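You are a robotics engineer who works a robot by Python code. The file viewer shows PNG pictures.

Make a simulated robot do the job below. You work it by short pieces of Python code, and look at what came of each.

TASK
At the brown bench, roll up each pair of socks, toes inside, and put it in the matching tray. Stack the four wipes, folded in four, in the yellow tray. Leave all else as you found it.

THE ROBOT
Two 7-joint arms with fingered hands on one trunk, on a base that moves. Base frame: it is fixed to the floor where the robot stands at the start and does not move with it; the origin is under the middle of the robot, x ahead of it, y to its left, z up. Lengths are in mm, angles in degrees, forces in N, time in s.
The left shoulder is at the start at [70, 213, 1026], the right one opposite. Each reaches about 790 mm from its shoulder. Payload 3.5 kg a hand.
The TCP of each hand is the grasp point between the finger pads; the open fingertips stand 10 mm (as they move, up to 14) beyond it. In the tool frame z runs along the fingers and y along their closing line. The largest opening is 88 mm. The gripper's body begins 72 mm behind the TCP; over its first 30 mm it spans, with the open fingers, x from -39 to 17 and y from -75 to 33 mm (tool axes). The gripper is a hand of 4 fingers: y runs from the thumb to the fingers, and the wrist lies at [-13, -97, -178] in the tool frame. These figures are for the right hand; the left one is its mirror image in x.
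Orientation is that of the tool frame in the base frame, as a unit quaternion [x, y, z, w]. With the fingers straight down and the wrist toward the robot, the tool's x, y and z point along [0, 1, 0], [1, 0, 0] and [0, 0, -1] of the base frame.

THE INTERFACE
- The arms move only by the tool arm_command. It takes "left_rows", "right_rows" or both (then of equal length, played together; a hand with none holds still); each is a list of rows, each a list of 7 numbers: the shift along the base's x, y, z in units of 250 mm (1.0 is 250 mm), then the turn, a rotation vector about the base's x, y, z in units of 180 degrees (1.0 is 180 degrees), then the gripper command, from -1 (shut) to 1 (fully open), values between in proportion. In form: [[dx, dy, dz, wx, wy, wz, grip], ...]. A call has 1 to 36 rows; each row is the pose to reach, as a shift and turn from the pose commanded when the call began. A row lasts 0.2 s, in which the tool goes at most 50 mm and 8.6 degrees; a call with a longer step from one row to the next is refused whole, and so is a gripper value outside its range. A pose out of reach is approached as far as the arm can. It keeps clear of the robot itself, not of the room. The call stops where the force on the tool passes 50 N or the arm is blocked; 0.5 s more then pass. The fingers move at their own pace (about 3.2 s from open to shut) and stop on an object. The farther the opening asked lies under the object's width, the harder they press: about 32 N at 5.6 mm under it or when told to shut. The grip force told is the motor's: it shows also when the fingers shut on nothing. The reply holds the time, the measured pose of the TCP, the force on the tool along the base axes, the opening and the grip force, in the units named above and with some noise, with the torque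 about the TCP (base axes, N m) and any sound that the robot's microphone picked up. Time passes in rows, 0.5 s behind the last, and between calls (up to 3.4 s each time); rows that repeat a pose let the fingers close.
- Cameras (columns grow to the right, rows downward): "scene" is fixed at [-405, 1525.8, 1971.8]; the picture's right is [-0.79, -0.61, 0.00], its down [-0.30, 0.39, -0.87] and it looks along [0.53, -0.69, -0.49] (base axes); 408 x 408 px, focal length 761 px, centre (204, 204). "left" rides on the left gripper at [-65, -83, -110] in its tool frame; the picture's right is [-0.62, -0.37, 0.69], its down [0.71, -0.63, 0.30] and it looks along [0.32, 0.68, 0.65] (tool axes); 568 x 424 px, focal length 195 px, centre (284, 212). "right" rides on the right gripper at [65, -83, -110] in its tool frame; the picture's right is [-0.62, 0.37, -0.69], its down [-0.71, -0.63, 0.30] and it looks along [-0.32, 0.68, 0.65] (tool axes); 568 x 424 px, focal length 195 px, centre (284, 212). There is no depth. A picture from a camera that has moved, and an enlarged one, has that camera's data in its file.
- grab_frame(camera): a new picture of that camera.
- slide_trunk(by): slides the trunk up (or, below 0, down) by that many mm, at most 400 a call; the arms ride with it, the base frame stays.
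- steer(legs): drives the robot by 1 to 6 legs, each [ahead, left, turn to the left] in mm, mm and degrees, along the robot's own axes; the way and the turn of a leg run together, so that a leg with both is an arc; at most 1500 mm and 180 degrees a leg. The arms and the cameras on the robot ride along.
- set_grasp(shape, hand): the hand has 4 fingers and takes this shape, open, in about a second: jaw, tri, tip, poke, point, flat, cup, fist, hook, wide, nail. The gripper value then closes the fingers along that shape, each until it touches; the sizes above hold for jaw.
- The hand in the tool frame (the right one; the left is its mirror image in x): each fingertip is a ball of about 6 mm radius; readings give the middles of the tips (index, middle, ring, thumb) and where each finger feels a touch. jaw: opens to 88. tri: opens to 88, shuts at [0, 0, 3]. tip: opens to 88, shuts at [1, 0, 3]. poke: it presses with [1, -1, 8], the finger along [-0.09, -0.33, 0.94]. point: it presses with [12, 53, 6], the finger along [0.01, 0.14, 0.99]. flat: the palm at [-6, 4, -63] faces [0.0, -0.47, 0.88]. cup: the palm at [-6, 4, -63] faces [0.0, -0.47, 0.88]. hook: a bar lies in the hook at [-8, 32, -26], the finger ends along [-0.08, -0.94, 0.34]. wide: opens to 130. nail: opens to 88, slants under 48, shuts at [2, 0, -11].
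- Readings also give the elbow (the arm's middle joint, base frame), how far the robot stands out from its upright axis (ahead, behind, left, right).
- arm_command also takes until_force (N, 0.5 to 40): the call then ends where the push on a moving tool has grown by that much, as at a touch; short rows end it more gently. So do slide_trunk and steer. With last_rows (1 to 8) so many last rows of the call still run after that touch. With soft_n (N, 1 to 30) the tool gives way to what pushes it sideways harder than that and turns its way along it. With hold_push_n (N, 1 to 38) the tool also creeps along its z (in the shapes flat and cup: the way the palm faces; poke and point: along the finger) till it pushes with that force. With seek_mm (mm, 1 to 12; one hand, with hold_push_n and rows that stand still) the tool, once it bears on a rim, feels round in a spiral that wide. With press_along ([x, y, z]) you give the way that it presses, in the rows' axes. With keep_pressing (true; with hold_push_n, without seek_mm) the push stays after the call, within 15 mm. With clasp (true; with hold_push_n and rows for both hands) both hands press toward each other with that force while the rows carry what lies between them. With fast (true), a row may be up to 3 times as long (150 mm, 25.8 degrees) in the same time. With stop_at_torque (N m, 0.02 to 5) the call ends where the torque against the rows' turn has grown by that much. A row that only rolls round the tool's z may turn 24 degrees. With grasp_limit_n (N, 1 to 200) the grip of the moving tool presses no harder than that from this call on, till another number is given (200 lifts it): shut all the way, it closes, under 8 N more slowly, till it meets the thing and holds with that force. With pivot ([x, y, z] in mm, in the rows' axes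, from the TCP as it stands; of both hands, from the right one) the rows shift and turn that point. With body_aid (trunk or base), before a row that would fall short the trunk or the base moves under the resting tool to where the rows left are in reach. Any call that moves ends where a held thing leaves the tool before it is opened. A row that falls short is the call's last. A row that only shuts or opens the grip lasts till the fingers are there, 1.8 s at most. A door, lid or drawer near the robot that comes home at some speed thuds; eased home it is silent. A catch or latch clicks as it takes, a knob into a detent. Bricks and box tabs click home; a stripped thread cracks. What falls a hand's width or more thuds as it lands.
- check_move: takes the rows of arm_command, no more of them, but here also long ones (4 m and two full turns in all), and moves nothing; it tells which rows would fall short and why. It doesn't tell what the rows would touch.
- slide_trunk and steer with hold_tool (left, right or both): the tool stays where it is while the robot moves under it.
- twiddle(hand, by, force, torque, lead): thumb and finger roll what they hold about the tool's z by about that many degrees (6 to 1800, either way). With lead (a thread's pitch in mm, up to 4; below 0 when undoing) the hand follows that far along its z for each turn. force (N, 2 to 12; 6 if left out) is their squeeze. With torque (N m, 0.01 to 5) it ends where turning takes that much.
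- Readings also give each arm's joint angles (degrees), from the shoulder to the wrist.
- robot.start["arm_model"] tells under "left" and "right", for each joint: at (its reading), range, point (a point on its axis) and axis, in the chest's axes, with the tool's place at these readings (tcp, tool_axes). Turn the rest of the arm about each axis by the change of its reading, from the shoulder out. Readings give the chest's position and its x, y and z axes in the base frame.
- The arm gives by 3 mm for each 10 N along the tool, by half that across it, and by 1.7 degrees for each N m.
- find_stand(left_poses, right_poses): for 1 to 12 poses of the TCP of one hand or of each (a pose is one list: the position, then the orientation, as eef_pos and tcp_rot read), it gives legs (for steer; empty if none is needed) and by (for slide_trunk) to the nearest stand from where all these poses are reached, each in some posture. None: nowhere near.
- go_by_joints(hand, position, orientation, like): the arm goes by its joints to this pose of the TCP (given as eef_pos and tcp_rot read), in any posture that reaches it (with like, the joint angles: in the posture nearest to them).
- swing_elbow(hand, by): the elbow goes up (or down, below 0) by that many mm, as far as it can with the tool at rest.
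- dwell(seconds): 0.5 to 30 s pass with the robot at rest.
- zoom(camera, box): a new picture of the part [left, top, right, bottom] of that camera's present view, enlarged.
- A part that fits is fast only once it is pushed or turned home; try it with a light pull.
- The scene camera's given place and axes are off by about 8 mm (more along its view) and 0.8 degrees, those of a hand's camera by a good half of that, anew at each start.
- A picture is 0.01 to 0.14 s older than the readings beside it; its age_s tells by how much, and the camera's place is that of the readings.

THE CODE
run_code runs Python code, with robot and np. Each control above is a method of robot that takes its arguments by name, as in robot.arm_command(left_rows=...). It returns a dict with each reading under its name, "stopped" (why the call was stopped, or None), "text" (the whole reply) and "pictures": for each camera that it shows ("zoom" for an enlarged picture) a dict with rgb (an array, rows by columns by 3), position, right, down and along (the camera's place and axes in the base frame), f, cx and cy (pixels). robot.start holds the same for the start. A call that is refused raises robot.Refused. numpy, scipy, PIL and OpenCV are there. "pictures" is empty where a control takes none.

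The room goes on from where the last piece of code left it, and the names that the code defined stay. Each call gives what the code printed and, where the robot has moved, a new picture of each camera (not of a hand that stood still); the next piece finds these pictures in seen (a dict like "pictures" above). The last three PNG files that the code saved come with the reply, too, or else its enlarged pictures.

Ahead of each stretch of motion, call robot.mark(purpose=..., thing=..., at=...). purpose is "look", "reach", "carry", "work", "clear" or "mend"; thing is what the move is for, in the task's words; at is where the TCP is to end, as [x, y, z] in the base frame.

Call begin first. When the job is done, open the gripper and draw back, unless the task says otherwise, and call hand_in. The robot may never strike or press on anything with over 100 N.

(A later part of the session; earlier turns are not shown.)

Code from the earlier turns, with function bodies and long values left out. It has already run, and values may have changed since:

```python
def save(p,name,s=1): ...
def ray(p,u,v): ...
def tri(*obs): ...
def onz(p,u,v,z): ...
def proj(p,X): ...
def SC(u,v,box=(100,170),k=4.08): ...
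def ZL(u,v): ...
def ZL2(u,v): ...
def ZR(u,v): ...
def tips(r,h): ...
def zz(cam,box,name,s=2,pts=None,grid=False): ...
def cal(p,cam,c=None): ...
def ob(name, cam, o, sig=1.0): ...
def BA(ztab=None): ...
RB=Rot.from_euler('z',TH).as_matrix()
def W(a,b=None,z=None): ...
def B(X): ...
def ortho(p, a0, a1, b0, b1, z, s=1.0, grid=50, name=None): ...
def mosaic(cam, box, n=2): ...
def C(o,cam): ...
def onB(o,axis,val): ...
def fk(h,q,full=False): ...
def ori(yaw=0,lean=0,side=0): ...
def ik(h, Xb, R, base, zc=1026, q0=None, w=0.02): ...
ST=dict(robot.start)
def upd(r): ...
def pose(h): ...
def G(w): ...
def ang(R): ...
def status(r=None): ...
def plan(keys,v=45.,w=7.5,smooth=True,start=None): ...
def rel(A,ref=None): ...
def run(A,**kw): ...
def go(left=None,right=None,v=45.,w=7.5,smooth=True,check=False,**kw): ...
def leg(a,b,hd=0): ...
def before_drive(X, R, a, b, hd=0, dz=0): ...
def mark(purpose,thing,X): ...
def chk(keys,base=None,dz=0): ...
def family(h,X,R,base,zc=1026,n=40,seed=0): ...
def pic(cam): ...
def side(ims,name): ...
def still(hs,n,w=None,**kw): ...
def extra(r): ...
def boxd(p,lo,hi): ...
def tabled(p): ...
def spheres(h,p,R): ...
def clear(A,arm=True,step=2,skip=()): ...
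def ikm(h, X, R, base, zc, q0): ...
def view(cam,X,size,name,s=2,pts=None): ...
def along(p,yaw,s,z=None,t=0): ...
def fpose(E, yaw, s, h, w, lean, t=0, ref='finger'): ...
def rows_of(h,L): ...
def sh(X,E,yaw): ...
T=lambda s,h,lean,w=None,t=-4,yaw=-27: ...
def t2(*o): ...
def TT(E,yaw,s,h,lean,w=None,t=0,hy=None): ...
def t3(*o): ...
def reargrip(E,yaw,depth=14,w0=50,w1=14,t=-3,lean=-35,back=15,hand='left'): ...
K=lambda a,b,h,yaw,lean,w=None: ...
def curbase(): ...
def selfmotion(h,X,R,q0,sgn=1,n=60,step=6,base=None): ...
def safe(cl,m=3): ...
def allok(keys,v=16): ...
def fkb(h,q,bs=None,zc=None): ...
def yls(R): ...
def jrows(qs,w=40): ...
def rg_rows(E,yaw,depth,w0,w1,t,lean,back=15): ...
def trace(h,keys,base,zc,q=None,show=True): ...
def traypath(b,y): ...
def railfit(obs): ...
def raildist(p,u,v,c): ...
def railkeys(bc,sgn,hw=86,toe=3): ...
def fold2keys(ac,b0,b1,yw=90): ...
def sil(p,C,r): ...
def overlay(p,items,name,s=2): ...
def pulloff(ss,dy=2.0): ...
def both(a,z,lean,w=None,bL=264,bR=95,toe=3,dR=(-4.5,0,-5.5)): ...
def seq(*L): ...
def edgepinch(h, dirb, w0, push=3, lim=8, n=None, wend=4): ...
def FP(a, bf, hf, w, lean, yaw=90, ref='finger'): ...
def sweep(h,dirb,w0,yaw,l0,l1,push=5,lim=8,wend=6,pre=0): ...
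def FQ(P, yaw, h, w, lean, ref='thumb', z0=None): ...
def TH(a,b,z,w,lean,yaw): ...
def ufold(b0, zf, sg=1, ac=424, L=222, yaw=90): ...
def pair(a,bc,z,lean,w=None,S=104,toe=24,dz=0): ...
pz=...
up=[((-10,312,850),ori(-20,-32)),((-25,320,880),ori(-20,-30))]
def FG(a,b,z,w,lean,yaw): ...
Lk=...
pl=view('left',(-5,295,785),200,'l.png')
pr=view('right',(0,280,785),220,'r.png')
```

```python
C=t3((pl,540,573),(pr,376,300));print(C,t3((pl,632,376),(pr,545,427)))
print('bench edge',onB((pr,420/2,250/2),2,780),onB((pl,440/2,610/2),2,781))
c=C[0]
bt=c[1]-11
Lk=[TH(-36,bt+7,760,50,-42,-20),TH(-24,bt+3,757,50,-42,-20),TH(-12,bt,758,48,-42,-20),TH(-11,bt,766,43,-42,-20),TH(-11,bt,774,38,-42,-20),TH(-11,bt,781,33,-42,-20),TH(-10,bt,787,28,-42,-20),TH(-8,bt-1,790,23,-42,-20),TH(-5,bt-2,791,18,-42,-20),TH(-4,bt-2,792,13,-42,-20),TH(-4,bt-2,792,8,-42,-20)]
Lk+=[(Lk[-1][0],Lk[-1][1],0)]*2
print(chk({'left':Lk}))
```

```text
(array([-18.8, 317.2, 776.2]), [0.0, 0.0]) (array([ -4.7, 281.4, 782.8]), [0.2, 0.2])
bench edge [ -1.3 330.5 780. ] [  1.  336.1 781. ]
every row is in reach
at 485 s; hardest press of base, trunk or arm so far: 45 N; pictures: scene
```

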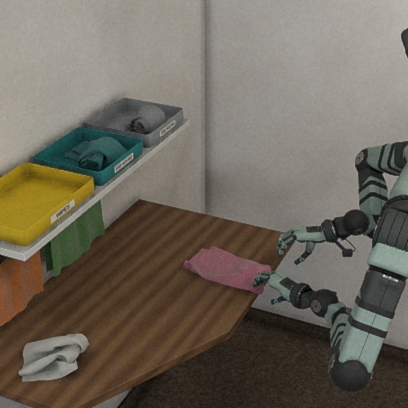

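```python
bt=309
Lk=[TH(-36,bt+7,762,50,-42,-20),TH(-24,bt+3,760,50,-42,-20),TH(-11,bt,762,48,-42,-20),TH(-8.5,bt,767,43,-42,-20),TH(-8.5,bt,774,38,-42,-20),TH(-8.5,bt,781,33,-42,-20),TH(-8.5,bt,787,28,-42,-20),TH(-7,bt-1,790,23,-42,-20),TH(-4,bt-2,791,18,-42,-20),TH(-2,bt-3,792,13,-42,-20),TH(-1,bt-3,792,8,-42,-20)]
Lk+=[(Lk[-1][0],Lk[-1][1],0)]*2
mark('reach','pink wipe',Lk[-1][0])
r=run(rows_of('left',Lk),grasp_limit_n=8,until_force=10);status();print(B(tips(ST,'left')))
pl=view('left',(0,295,795),200,'l.png');pr=view('right',(0,280,795),220,'r.png')
```

```text
left [  4.9 303.6 801.7] yaw/lean/side [-20.3 -42.1   0. ] w 0.0 gf 7.9 F [-0.6, -0.7, -0.3] q [12, 36, 109, 118, -47, 27, -163] elbow [-309.8  622.1  884.2]
right [-46.5 194.6 825.5] yaw/lean/side [ 24.2 -30.3   0.4] w 38.5 gf 0.1 F [0.7, 2.0, 0.7] q [61, 39, 48, 134, -80, 50, -154] elbow [-175.3 -125.   997.9]
t 489.9 base [-448.6  257.7] -0.1 chest z 1131.4 stopped None
[[  7.4 296.6 800.9]
 [ 12.4 310.1 799.3]
 [ 11.7 325.4 801.4]
 [  0.9 305.4 792.8]]
at 490 s; hardest press of base, trunk or arm so far: 45 N; pictures: scene, left, l.png, r.png
```

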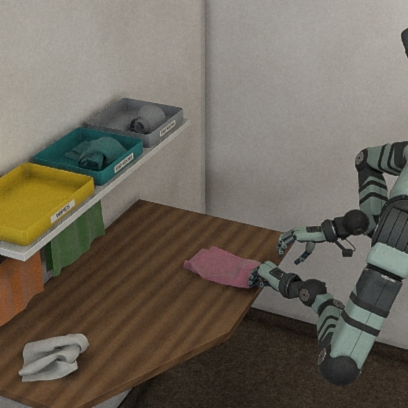

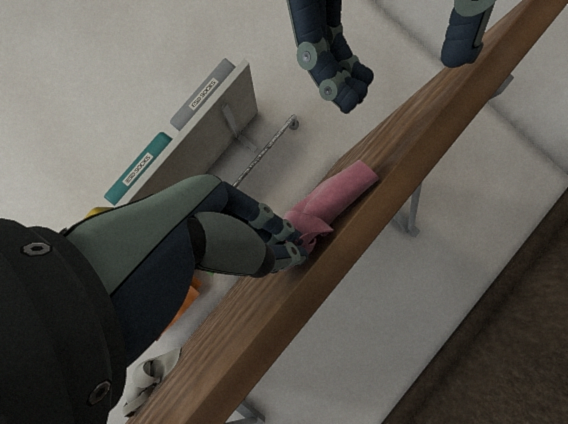

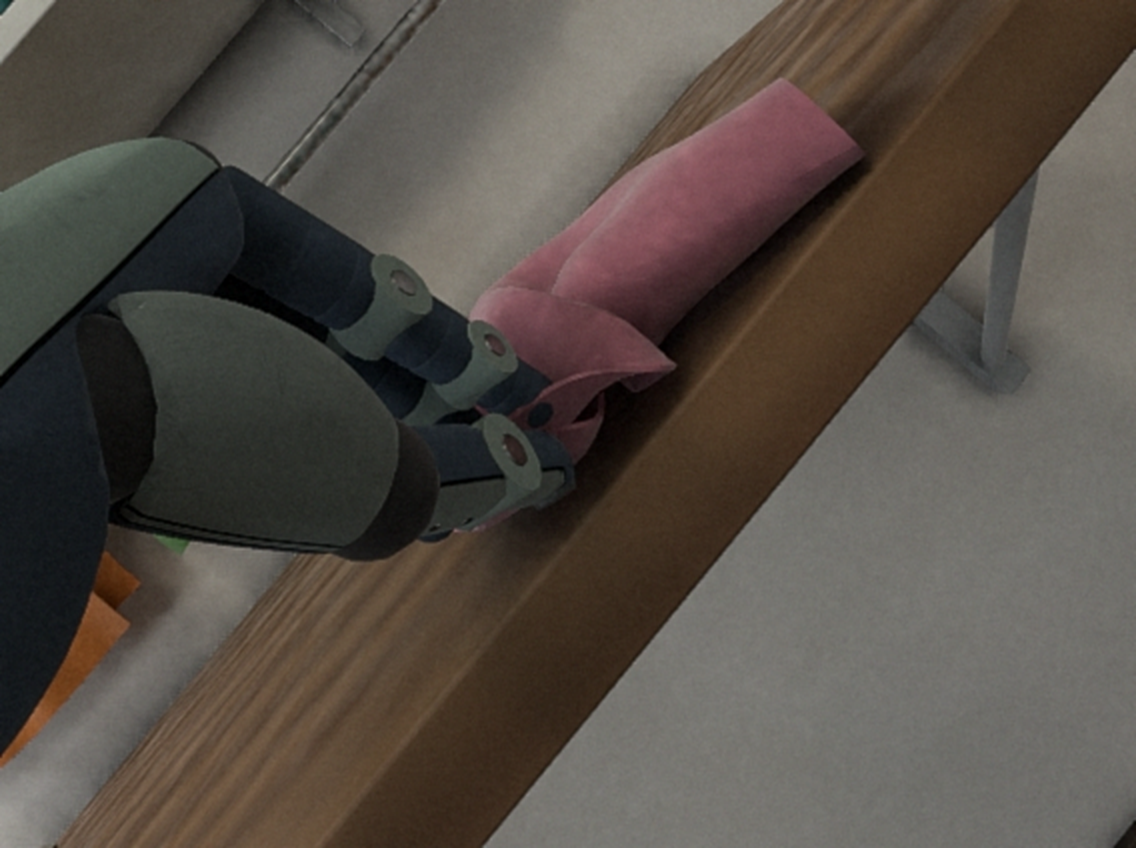

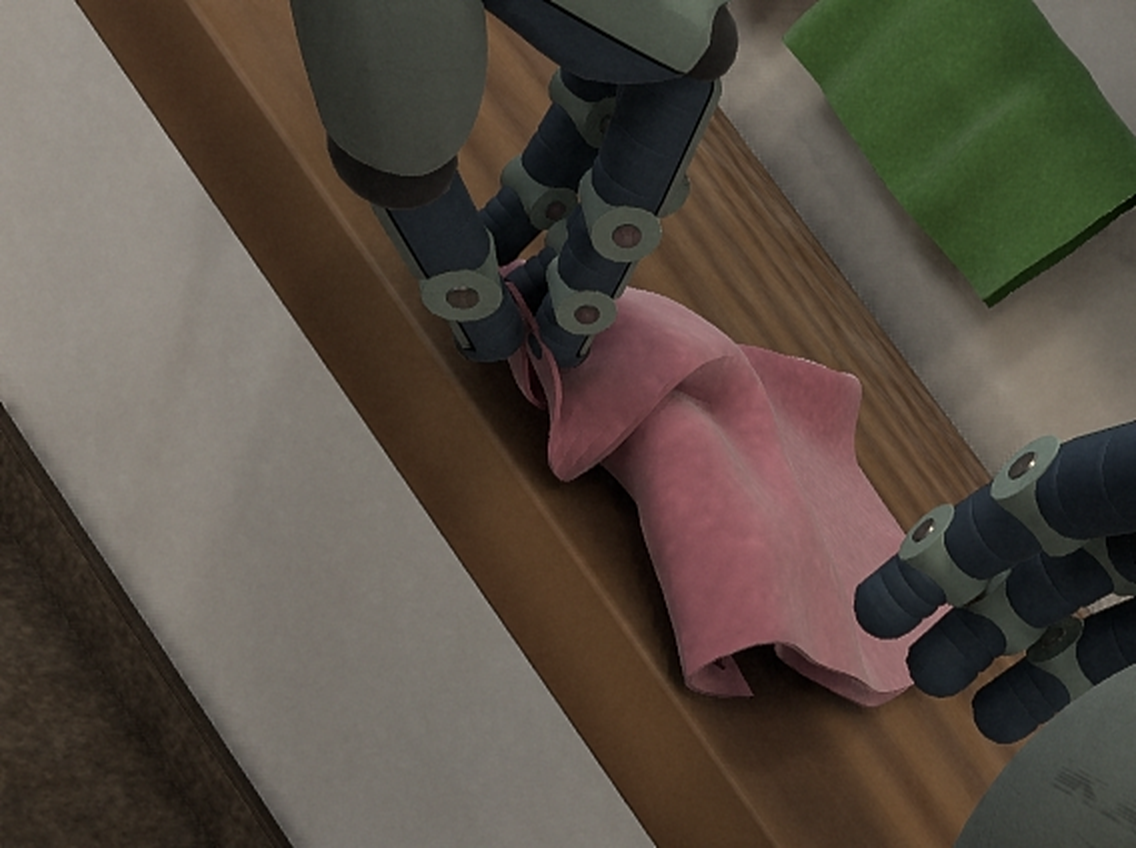

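```python
up=[((2,308,825),ori(-20,-40)),((-8,314,875),ori(-20,-36))]
if allok({'left':up},v=12):
    mark('mend','pink wipe',up[-1][0])
    go(left=up,v=[9,14]);status()
    pl=view('left',(10,270,820),300,'l.png');pr=view('right',(10,260,820),300,'r.png');pz=view('scene',(90,260,810),340,'z.png')
```

```text
left [ -7.3 314.4 875.2] yaw/lean/side [-20.1 -36.    0.2] w 0.0 gf 7.8 F [-0.3, -0.6, -0.2] q [16, 37, 113, 136, -49, 49, -173] elbow [-295.2  627.7  892.2]
right [-46.4 194.5 825.5] yaw/lean/side [ 24.2 -30.3   0.4] w 38.5 gf 0.2 F [0.7, 2.0, 0.7] q [61, 39, 48, 134, -80, 50, -154] elbow [-175.3 -125.   997.9]
t 491.8 base [-448.6  257.7] -0.1 chest z 1131.3 stopped None
at 492 s; hardest press of base, trunk or arm so far: 45 N; pictures: scene, left, l.png, r.png, z.png
```

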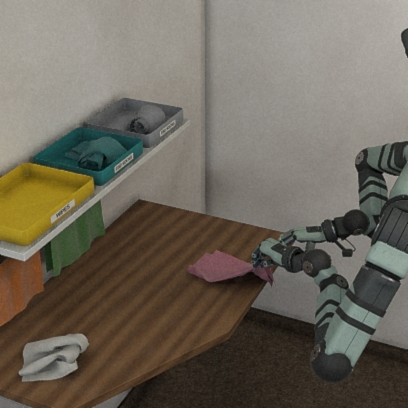

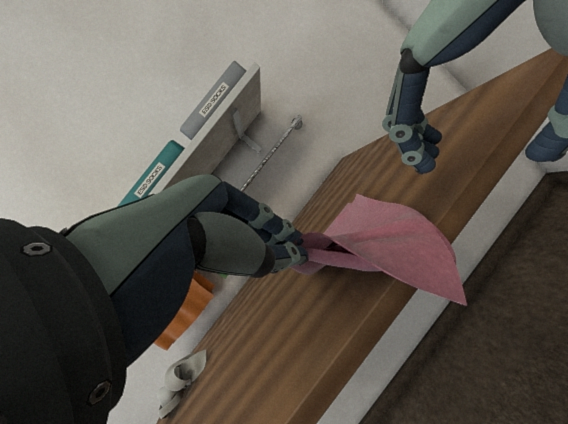

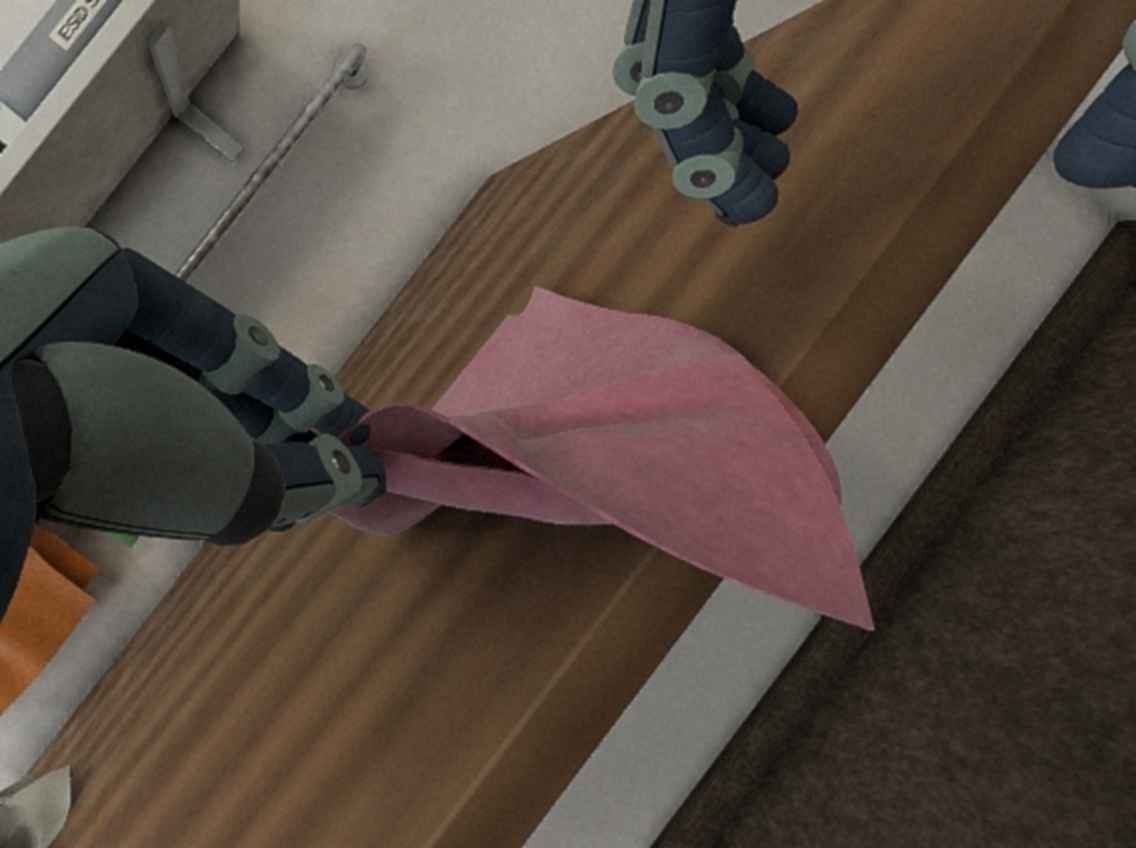

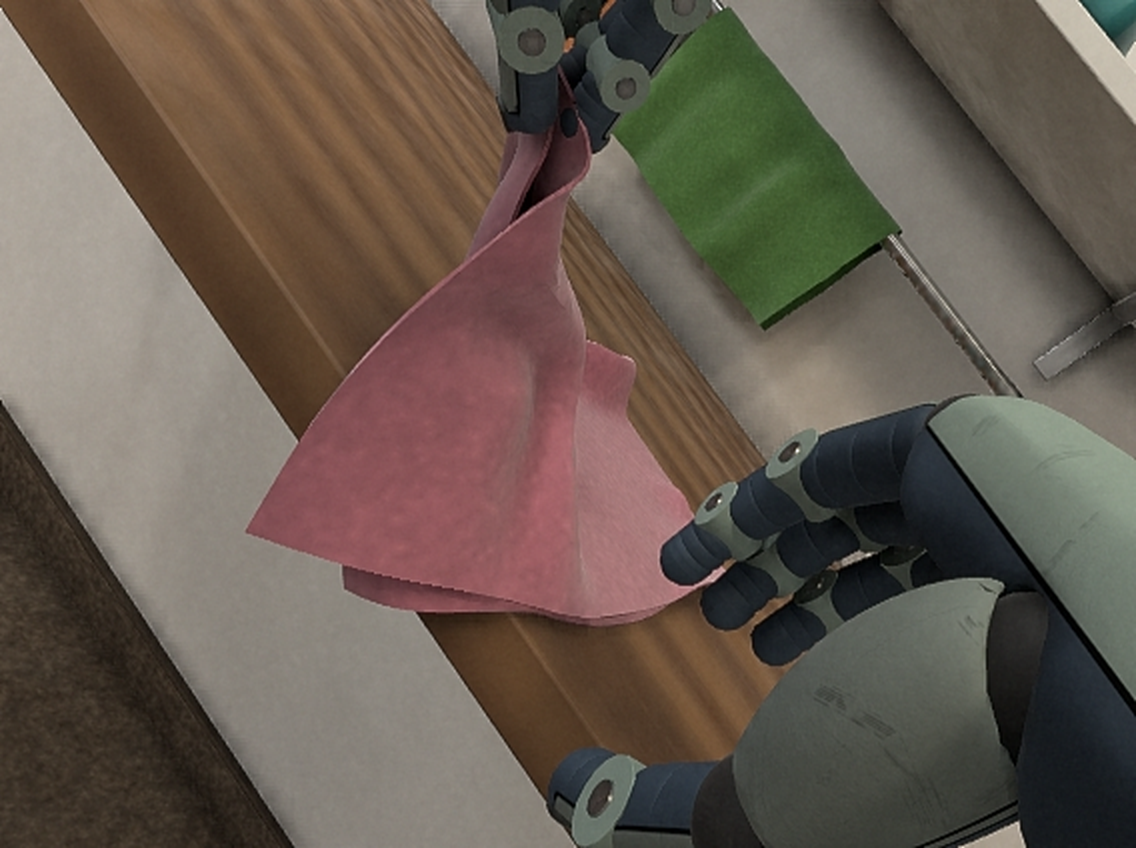

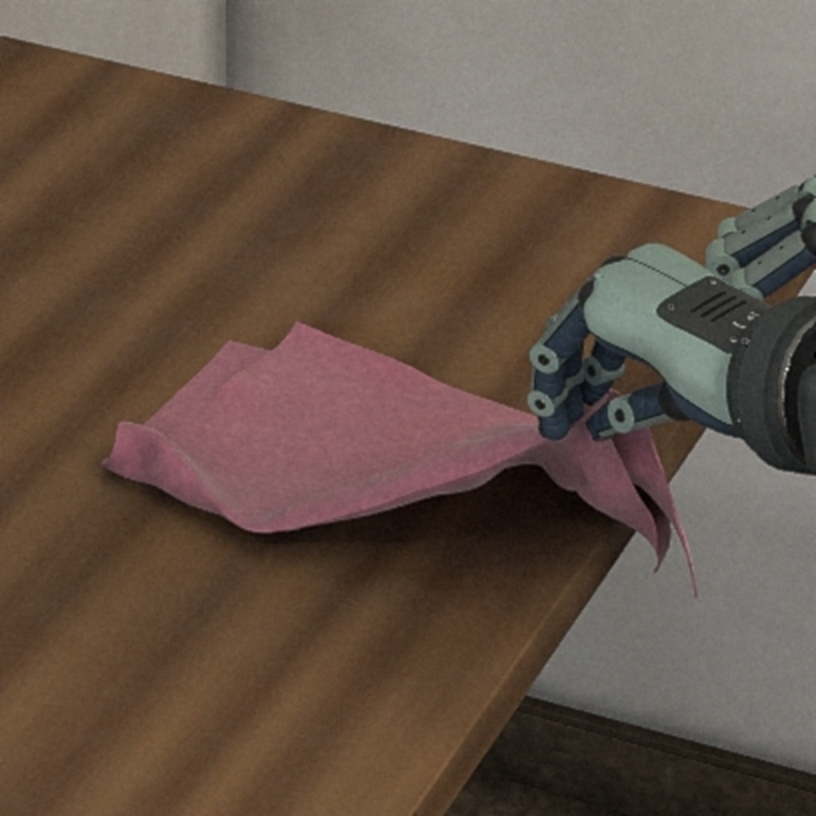

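```python
dn=[((-18,322,840),ori(-21,-36)),((-26,330,800),ori(-22,-36))]
print(chk({'left':dn}))
P2=seq(pair(-22,275,795,-36),pair(30,275,880,-36),pair(120,275,1040,-38),pair(180,275,1250,-42),pair(200,275,1400,-45))
print(chk({'left':dn+P2['left'],'right':[((-60,200,800),ori(24,-36))]*2+P2['right']}))
A=plan({'left':dn+P2['left'],'right':[((-60,200,800),ori(24,-36))]*2+P2['right']},v=30)
print(robot.check_move(**rel(A))['text'][:600])
```

```text
every row is in reach
every row is in reach
every row is in reach
left fingertips at the last pose, as now bent (base frame): [[717.0, 195.0, 1399.0], [720.0, 210.0, 1398.0], [717.0, 225.0, 1399.0], [710.0, 203.0, 1391.0]]
right fingertips at the last pose, as now bent (base frame): [[751.0, 118.0, 1415.0], [762.0, 107.0, 1415.0], [767.0, 95.0, 1418.0], [726.0, 92.0, 1379.0]]
at 492 s; hardest press of base, trunk or arm so far: 45 N; pictures: scene
```

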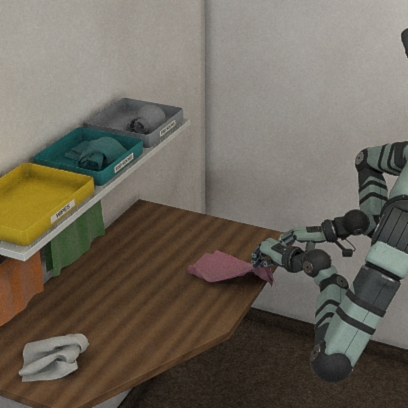

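```python
dn=[((-14,324,840),ori(-21,-36)),((-18,332,800),ori(-22,-36))]
mark('mend','pink wipe',dn[-1][0])
go(left=dn,v=[14,12]);status()
pl=view('left',(-10,250,785),260,'l.png');pr=view('right',(-10,240,785),260,'r.png');pz=view('scene',(80,260,790),340,'z.png')
```

```text
left [-18.5 331.7 799.7] yaw/lean/side [-21.6 -36.3  -0.3] w 0.0 gf 8.1 F [-0.5, -0.5, 0.2] q [13, 44, 108, 126, -44, 33, -158] elbow [-313.3  658.6  909.9]
right [-46.6 194.7 825.6] yaw/lean/side [ 24.2 -30.3   0.4] w 38.5 gf 0.1 F [0.8, 1.8, 0.6] q [61, 39, 48, 134, -80, 50, -154] elbow [-175.3 -125.   997.9]
t 494.0 base [-448.6  257.7] -0.1 chest z 1131.3 stopped None
at 494 s; hardest press of base, trunk or arm so far: 45 N; pictures: scene, left, l.png, r.png, z.png
```

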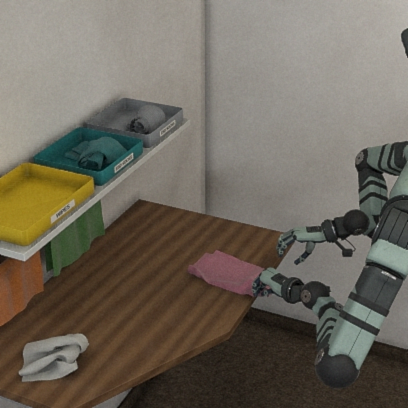

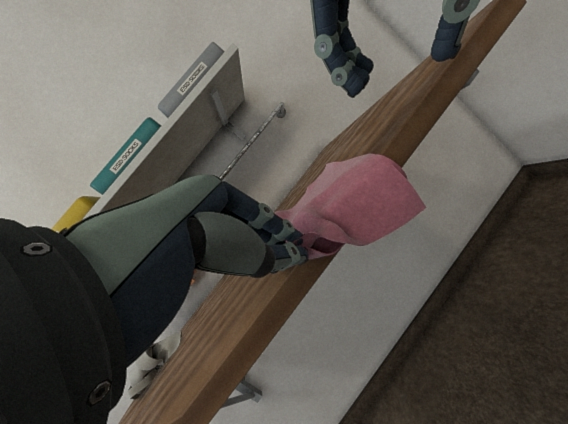

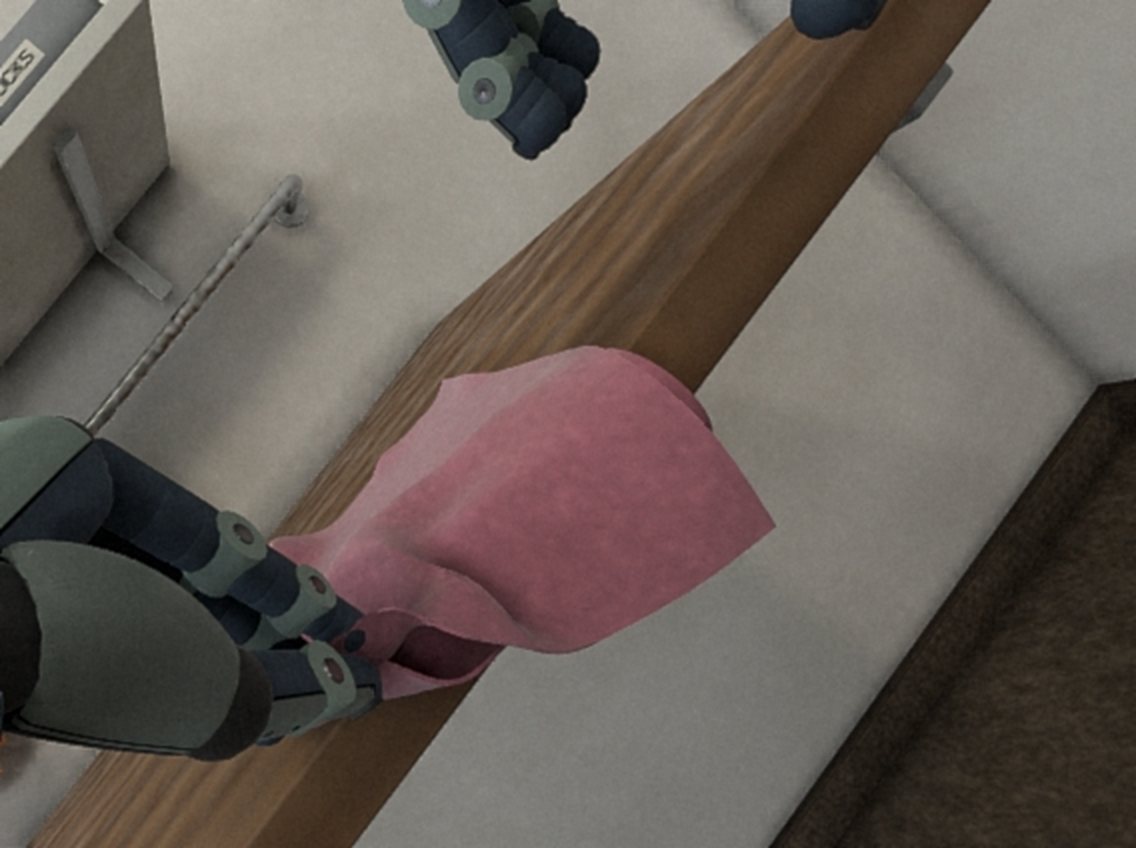

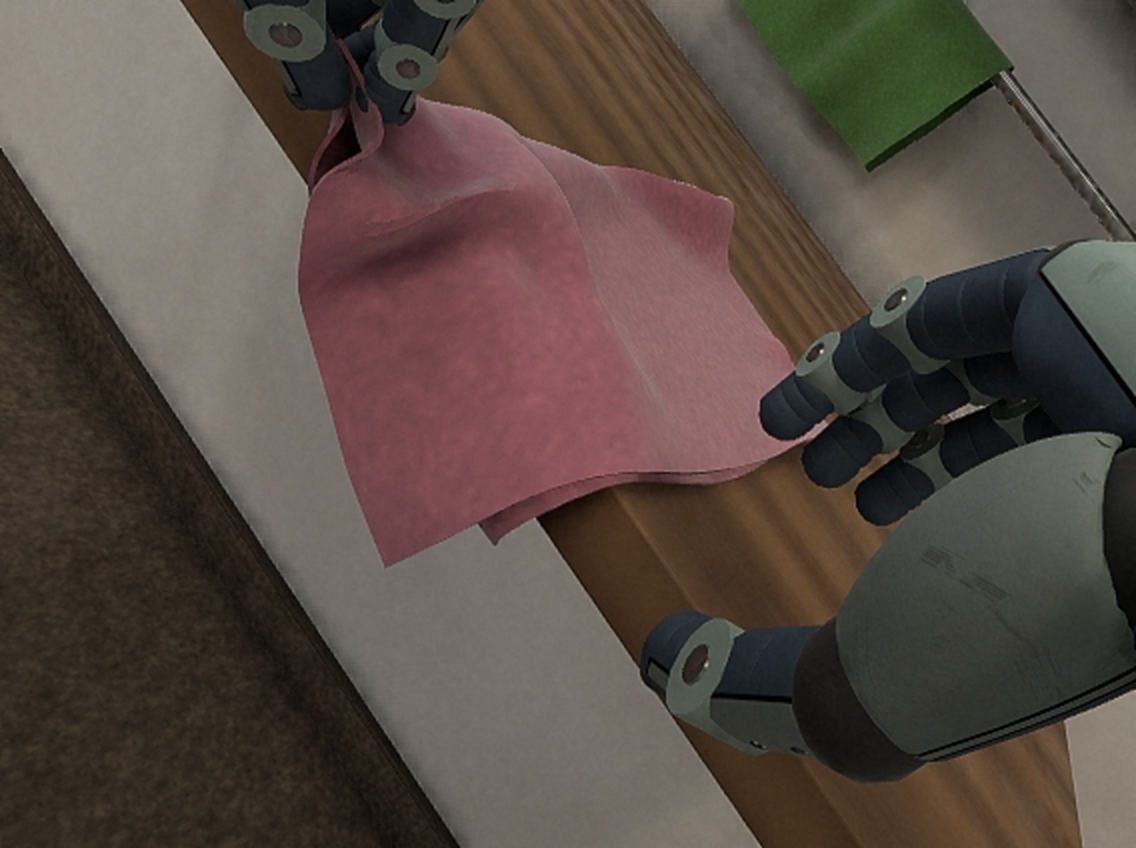

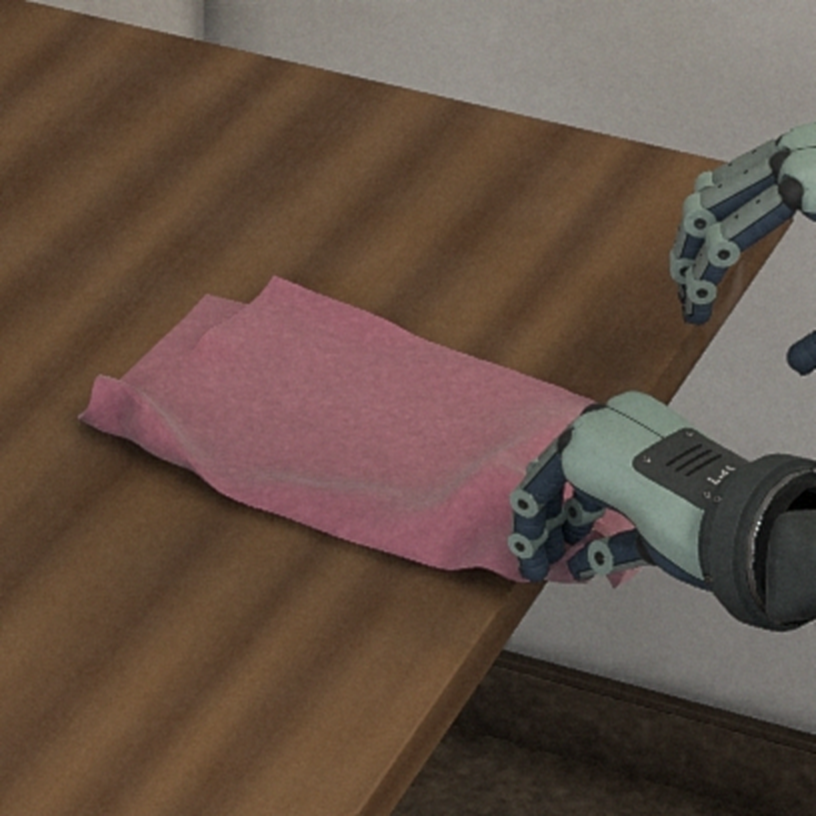

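```python
U=t3((pl,776,526),(pr,386,568));print('upper',U)
print('side edge',t3((pl,712,430),(pr,480,522)),t3((pl,610,349),(pr,625,474)))
print('lower guess',[onB((pr,496/2,545/2),1,b).tolist() for b in(222,230,238)],t3((pr,496,545),(pz,618,586)),t3((pr,386,568),(pz,618,586)))
print('mid edge',t3((pl,560,653),(pr,299,280)))
pr1=view('right',(-20,225,760),120,'r.png')
ortho(pz,-60,240,150,380,785,3,25,'o.png')
```

```text
upper (array([-20.4, 238.4, 729.9]), [0.9, 0.9])
side edge (array([-22. , 232.7, 759.9]), [0.7, 0.7]) (array([ -2.1, 223.3, 786. ]), [0.4, 0.4])
lower guess [[-51.2, 222.0, 782.3], [6.3, 230.0, 736.9], [63.8, 238.0, 691.4]] (array([7.000e-01, 2.354e+02, 7.239e+02]), [14.5, 14.5]) (array([ -8. , 241.4, 715.3]), [1.0, 1.0])
mid edge (array([-32.4, 299.8, 763.3]), [0.3, 0.3])
at 494 s; hardest press of base, trunk or arm so far: 45 N; pictures: r.png, o.png
```

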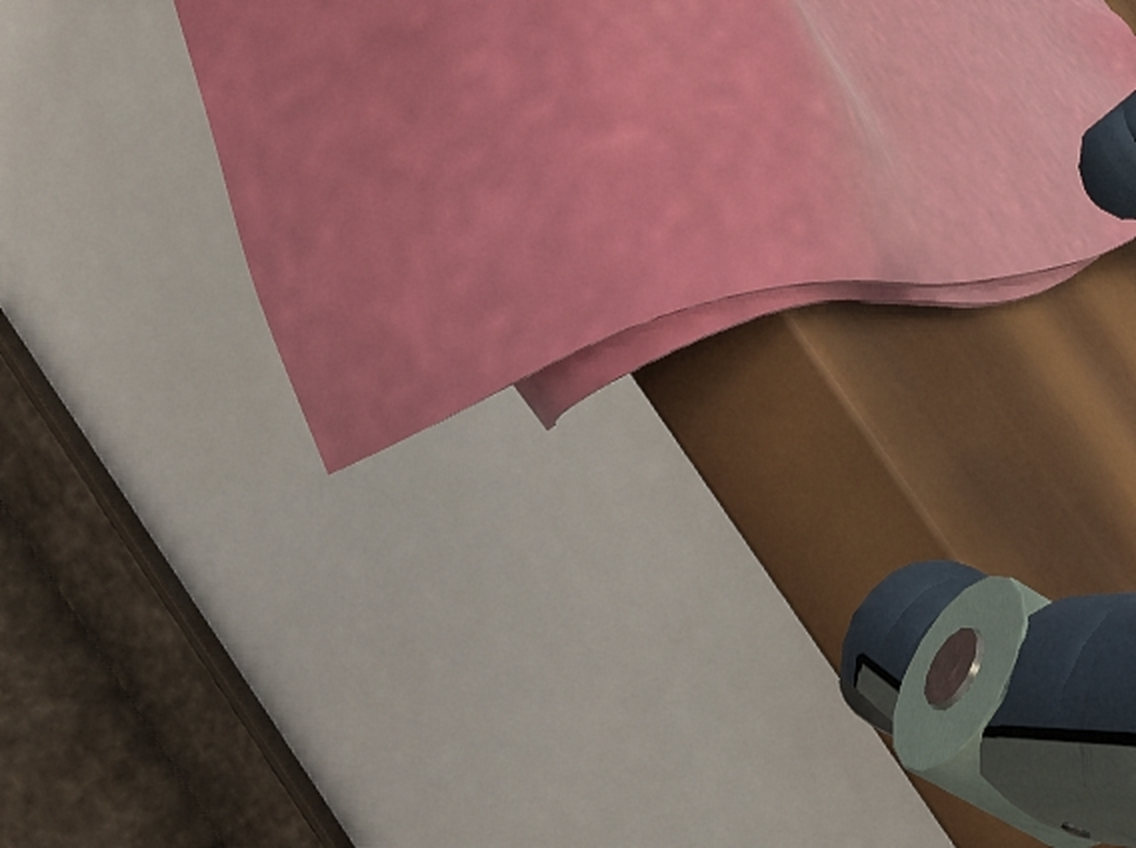

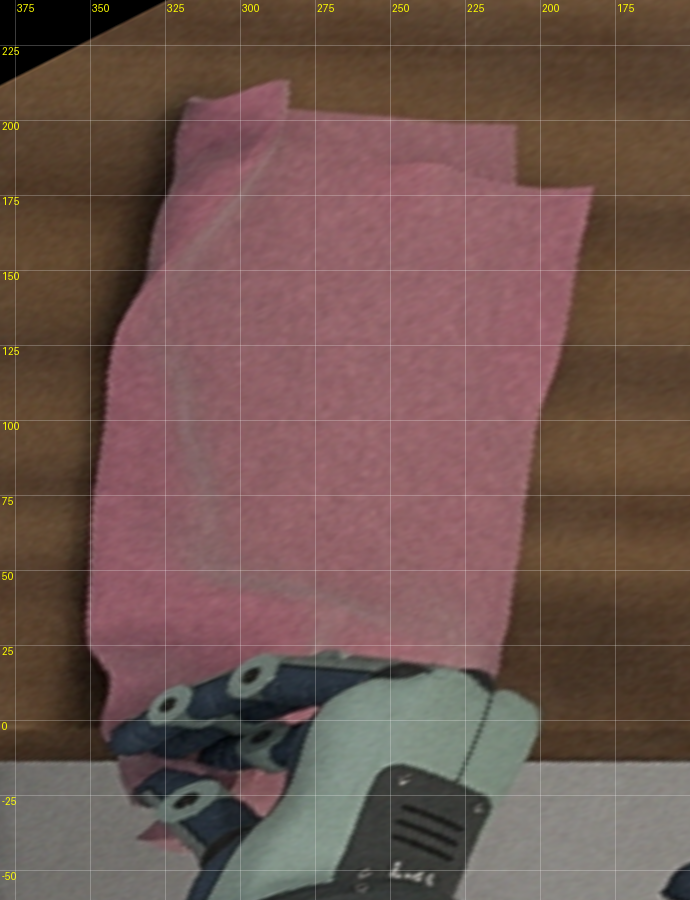

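```python
kr=[FG(5,225,825,26,-12,22),FG(22,243,803,16,6,18),FG(24,244,791,14,8,18)]
mark('mend','pink wipe',(45,240,797))
if allok({'right':kr},v=18):
    go(right=kr,v=[25,18,8])
    d=RB@np.array([1,-0.15,0.])
    rows=[[0,0,0,0,0,0,G(14)]]*2+[[*(d*6*i/250).tolist(),0,0,0,G(14)] for i in range(1,5)]
    r=upd(robot.arm_command(right_rows=rows,hold_push_n=1.2));status();print(B(tips(ST,'right')))
    pl=view('left',(0,250,785),260,'l.png');pr=view('right',(10,240,785),260,'r.png');pz=view('scene',(80,260,790),340,'z.png')
```

```text
left [-18.6 332.6 799.6] yaw/lean/side [-21.5 -36.3  -0.5] w 0.0 gf 8.1 F [-0.3, -0.9, -0.3] q [13, 45, 108, 126, -45, 33, -158] elbow [-314.2  659.   909.9]
right [ 35.6 236.9 794.1] yaw/lean/side [17.9  8.2 -0.2] w 14.0 gf 0.0 F [0.5, 0.2, 0.5] q [69, 20, 102, 96, 76, 42, -44] elbow [-107.6  -31.  1035.1]
t 499.6 base [-448.6  257.7] -0.1 chest z 1131.6 stopped None
[[ 45.8 245.7 788.3]
 [ 50.  232.1 788.3]
 [ 54.9 218.  792. ]
 [ 23.1 232.8 793.5]]
at 500 s; hardest press of base, trunk or arm so far: 45 N; pictures: scene, right, l.png, r.png, z.png
```

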